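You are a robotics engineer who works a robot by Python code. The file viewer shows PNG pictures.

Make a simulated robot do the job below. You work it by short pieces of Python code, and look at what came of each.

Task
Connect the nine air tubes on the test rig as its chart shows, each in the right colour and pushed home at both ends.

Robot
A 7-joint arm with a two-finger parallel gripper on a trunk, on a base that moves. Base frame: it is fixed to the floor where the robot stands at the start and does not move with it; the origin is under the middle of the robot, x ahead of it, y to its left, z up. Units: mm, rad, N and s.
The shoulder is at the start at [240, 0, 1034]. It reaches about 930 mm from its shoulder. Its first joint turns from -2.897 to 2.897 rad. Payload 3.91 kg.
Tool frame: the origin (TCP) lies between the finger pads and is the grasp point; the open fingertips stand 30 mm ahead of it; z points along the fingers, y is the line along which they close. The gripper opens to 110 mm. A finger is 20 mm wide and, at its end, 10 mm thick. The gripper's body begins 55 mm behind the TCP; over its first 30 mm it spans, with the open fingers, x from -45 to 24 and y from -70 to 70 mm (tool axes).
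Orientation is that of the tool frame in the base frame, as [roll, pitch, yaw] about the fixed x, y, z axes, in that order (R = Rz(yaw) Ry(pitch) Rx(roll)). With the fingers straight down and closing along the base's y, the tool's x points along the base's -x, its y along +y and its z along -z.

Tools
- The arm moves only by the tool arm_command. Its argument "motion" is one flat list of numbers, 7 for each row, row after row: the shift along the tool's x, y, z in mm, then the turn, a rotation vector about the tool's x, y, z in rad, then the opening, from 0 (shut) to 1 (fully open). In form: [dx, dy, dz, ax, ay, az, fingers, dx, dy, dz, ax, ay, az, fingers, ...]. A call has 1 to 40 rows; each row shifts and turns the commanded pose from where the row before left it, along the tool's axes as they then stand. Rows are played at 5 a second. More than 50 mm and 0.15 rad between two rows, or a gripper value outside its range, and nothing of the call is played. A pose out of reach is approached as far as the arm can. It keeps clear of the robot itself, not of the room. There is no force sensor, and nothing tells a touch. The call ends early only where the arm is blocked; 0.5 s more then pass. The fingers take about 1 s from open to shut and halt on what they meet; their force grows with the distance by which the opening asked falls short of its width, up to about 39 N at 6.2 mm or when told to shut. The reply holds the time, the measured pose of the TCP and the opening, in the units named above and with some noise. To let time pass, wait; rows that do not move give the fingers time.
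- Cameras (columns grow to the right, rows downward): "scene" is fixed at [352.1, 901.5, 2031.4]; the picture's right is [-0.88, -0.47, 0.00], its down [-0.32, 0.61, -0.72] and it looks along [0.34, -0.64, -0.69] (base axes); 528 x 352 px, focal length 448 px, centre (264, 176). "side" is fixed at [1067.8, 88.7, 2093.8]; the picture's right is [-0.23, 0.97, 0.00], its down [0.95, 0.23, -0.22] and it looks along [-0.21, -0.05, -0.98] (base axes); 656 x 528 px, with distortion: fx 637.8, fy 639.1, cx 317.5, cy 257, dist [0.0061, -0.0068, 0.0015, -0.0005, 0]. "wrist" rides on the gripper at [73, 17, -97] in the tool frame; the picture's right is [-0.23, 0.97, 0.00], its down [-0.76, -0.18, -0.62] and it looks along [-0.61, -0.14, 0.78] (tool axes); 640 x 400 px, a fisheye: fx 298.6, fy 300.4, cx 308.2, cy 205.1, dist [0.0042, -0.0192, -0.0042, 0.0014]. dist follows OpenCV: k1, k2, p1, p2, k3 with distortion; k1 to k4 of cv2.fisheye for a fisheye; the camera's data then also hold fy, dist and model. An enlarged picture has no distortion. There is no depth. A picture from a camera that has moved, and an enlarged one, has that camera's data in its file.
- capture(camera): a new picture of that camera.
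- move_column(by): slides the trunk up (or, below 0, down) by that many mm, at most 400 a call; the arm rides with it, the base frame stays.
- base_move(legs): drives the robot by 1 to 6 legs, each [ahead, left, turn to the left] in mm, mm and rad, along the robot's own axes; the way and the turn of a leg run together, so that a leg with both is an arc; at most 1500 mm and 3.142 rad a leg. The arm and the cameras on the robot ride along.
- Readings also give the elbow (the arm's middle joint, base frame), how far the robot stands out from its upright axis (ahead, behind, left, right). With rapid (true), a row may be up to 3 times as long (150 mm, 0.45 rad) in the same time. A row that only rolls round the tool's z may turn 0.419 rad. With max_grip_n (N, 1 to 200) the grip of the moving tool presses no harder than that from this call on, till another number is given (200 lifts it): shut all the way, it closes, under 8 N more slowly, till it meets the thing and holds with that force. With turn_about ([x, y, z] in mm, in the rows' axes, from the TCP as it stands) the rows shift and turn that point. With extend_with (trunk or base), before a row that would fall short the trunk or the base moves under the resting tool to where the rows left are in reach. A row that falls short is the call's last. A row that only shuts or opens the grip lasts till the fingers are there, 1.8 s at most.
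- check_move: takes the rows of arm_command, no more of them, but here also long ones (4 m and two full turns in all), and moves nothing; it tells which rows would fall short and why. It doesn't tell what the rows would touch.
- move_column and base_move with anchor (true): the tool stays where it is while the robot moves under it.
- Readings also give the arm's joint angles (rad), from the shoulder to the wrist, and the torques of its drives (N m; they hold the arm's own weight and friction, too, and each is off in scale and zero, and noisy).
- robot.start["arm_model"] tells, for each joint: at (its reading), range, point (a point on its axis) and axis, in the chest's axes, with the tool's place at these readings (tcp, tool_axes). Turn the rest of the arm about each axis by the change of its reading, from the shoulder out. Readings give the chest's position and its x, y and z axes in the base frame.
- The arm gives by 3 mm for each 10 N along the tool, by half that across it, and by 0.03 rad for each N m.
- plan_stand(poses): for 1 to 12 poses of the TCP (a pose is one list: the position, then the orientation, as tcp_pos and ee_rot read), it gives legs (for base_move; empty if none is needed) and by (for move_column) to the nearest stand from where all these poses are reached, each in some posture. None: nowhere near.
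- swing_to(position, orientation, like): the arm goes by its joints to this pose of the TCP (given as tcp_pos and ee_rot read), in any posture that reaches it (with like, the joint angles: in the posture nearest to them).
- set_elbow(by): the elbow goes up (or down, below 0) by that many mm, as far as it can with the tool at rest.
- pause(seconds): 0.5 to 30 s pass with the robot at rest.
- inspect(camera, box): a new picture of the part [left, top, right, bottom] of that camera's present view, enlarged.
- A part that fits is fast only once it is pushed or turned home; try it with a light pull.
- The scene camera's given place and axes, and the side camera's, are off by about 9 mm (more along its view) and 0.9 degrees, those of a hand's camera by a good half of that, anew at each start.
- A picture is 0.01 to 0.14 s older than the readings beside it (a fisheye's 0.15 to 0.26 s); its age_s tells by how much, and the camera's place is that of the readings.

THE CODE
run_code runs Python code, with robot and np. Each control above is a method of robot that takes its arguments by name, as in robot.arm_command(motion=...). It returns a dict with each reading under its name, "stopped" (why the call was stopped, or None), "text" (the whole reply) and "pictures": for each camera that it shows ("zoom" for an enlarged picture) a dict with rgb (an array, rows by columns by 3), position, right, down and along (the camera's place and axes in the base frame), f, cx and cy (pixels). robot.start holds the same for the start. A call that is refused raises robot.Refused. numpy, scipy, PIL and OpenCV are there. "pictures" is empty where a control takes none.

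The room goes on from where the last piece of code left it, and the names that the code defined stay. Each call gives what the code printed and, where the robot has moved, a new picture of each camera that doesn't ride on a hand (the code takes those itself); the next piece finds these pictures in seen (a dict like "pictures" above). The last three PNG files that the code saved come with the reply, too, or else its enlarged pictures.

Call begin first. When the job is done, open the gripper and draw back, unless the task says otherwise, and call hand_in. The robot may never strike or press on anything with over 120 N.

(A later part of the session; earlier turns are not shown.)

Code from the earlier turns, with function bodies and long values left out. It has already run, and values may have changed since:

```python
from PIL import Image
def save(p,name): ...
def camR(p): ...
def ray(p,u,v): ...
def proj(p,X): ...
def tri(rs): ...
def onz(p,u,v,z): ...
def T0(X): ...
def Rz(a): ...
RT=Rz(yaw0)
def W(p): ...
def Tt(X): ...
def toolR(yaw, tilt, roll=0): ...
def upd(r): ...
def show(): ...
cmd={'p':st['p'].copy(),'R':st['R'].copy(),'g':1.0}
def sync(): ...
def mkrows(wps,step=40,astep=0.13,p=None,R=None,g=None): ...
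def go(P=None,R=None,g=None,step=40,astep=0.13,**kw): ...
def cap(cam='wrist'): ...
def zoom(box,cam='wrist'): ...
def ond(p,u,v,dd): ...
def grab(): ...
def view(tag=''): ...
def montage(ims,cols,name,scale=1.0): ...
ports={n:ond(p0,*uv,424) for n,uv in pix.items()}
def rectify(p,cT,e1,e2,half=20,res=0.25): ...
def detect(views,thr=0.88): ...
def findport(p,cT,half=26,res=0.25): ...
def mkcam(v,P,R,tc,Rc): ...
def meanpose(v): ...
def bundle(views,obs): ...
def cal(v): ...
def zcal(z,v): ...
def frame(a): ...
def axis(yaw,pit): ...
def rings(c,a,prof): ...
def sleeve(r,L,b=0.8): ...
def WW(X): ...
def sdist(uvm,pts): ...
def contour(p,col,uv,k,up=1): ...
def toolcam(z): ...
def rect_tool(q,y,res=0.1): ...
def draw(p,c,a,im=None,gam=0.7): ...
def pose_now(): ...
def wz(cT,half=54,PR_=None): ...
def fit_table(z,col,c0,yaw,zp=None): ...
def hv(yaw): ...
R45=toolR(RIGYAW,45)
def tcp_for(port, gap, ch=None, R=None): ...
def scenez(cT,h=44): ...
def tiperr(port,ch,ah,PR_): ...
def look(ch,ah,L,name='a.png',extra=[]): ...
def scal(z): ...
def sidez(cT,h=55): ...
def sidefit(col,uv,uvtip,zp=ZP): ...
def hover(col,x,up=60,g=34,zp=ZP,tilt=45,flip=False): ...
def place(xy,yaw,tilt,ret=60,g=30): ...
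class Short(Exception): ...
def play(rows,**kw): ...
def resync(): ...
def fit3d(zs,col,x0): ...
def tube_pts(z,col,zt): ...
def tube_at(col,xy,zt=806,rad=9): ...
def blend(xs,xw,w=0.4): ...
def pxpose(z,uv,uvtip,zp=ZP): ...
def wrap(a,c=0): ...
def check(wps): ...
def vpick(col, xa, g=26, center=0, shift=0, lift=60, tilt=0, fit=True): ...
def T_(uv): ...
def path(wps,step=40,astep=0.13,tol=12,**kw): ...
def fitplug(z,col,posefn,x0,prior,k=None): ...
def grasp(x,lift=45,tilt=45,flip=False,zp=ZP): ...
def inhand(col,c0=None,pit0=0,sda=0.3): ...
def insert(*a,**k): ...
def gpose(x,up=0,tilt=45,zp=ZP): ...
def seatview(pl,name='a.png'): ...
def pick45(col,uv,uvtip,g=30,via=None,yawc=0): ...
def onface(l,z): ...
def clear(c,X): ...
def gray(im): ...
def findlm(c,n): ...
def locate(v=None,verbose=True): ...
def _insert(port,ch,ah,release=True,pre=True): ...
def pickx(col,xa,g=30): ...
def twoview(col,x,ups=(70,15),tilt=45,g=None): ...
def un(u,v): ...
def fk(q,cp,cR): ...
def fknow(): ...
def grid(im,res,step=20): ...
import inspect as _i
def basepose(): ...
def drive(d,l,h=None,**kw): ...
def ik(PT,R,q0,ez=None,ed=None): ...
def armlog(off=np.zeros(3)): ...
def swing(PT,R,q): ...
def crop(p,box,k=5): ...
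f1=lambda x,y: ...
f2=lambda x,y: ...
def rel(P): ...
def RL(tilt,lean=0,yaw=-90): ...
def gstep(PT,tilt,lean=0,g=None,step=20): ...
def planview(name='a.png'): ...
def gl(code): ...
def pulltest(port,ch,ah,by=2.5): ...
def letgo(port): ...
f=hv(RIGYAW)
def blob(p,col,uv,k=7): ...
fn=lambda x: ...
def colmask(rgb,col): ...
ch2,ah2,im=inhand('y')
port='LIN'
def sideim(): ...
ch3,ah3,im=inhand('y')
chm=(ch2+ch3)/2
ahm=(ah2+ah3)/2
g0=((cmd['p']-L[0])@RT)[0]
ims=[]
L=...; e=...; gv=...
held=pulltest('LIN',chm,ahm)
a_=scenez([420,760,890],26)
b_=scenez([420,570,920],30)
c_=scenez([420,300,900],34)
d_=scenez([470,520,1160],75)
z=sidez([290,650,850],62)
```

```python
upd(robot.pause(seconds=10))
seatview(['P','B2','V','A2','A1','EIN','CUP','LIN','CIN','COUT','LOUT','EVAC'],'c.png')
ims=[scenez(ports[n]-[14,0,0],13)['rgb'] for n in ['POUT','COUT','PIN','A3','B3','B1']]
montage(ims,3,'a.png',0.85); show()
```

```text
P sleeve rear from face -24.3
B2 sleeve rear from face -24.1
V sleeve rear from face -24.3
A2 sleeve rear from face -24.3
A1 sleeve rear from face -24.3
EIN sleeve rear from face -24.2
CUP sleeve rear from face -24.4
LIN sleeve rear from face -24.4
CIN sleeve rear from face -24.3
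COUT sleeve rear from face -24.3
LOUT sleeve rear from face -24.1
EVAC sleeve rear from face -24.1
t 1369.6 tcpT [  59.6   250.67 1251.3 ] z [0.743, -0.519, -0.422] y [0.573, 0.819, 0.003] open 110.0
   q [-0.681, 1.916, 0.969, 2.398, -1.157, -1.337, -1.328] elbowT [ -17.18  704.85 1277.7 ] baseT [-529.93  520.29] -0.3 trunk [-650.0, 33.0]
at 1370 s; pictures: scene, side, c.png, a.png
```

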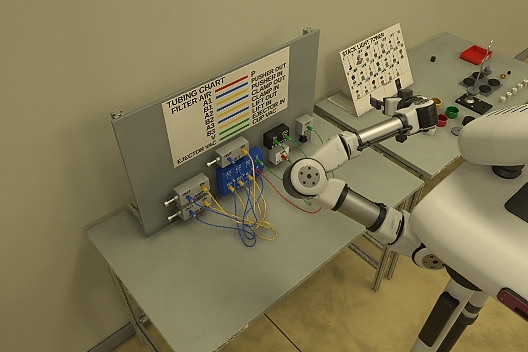

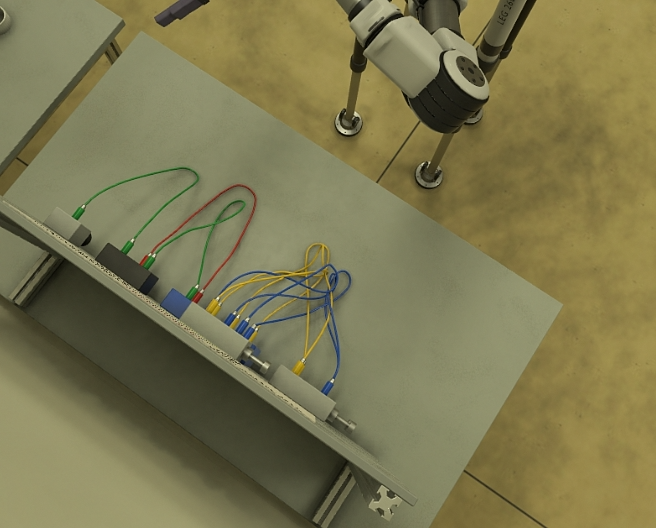

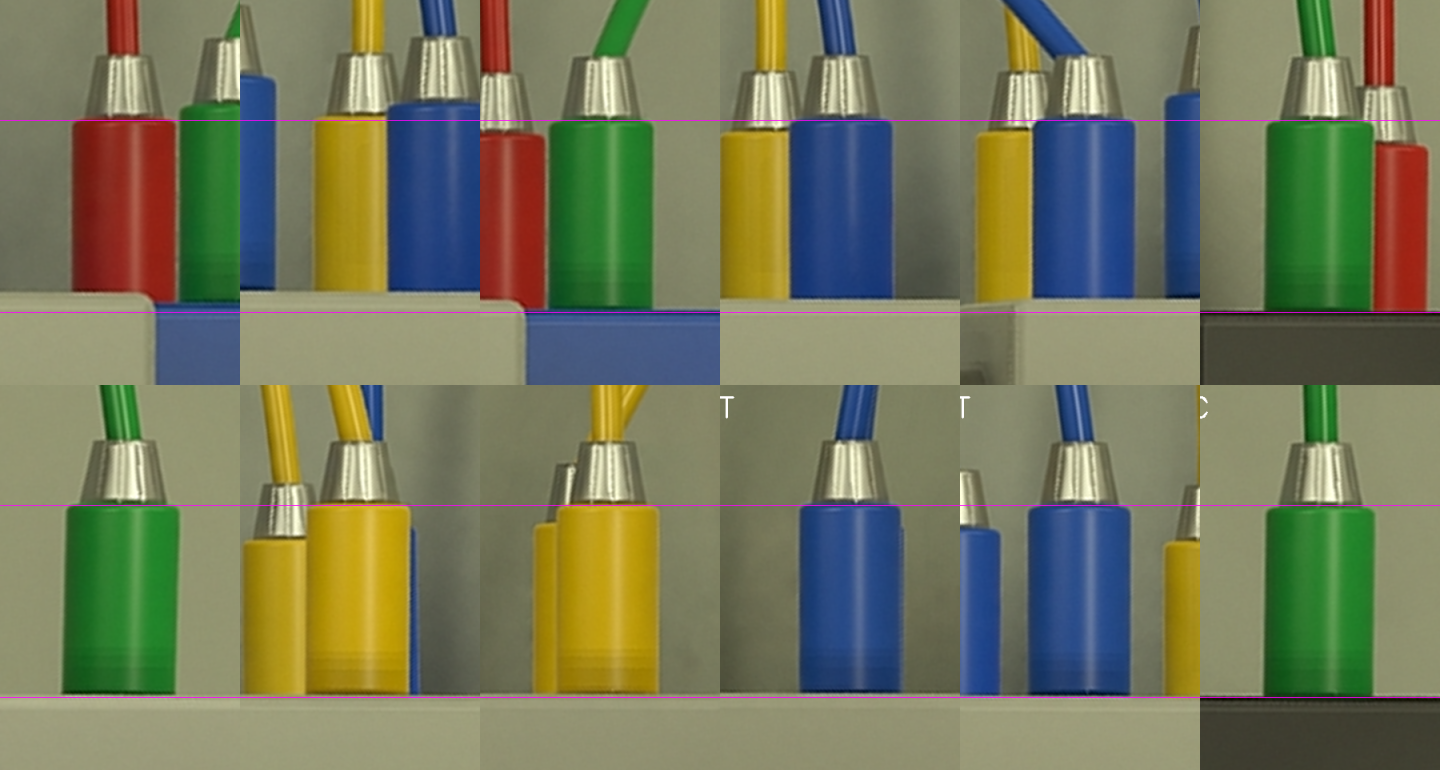

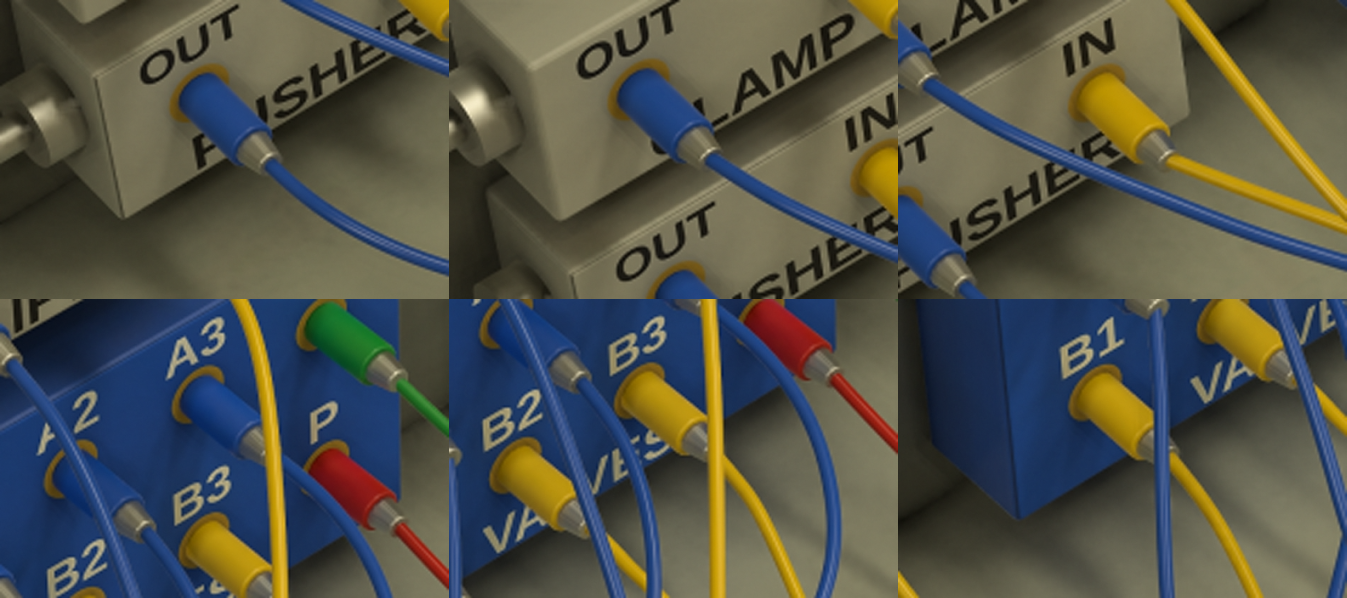

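Request:
hand_in()

```text
Handed in.
```

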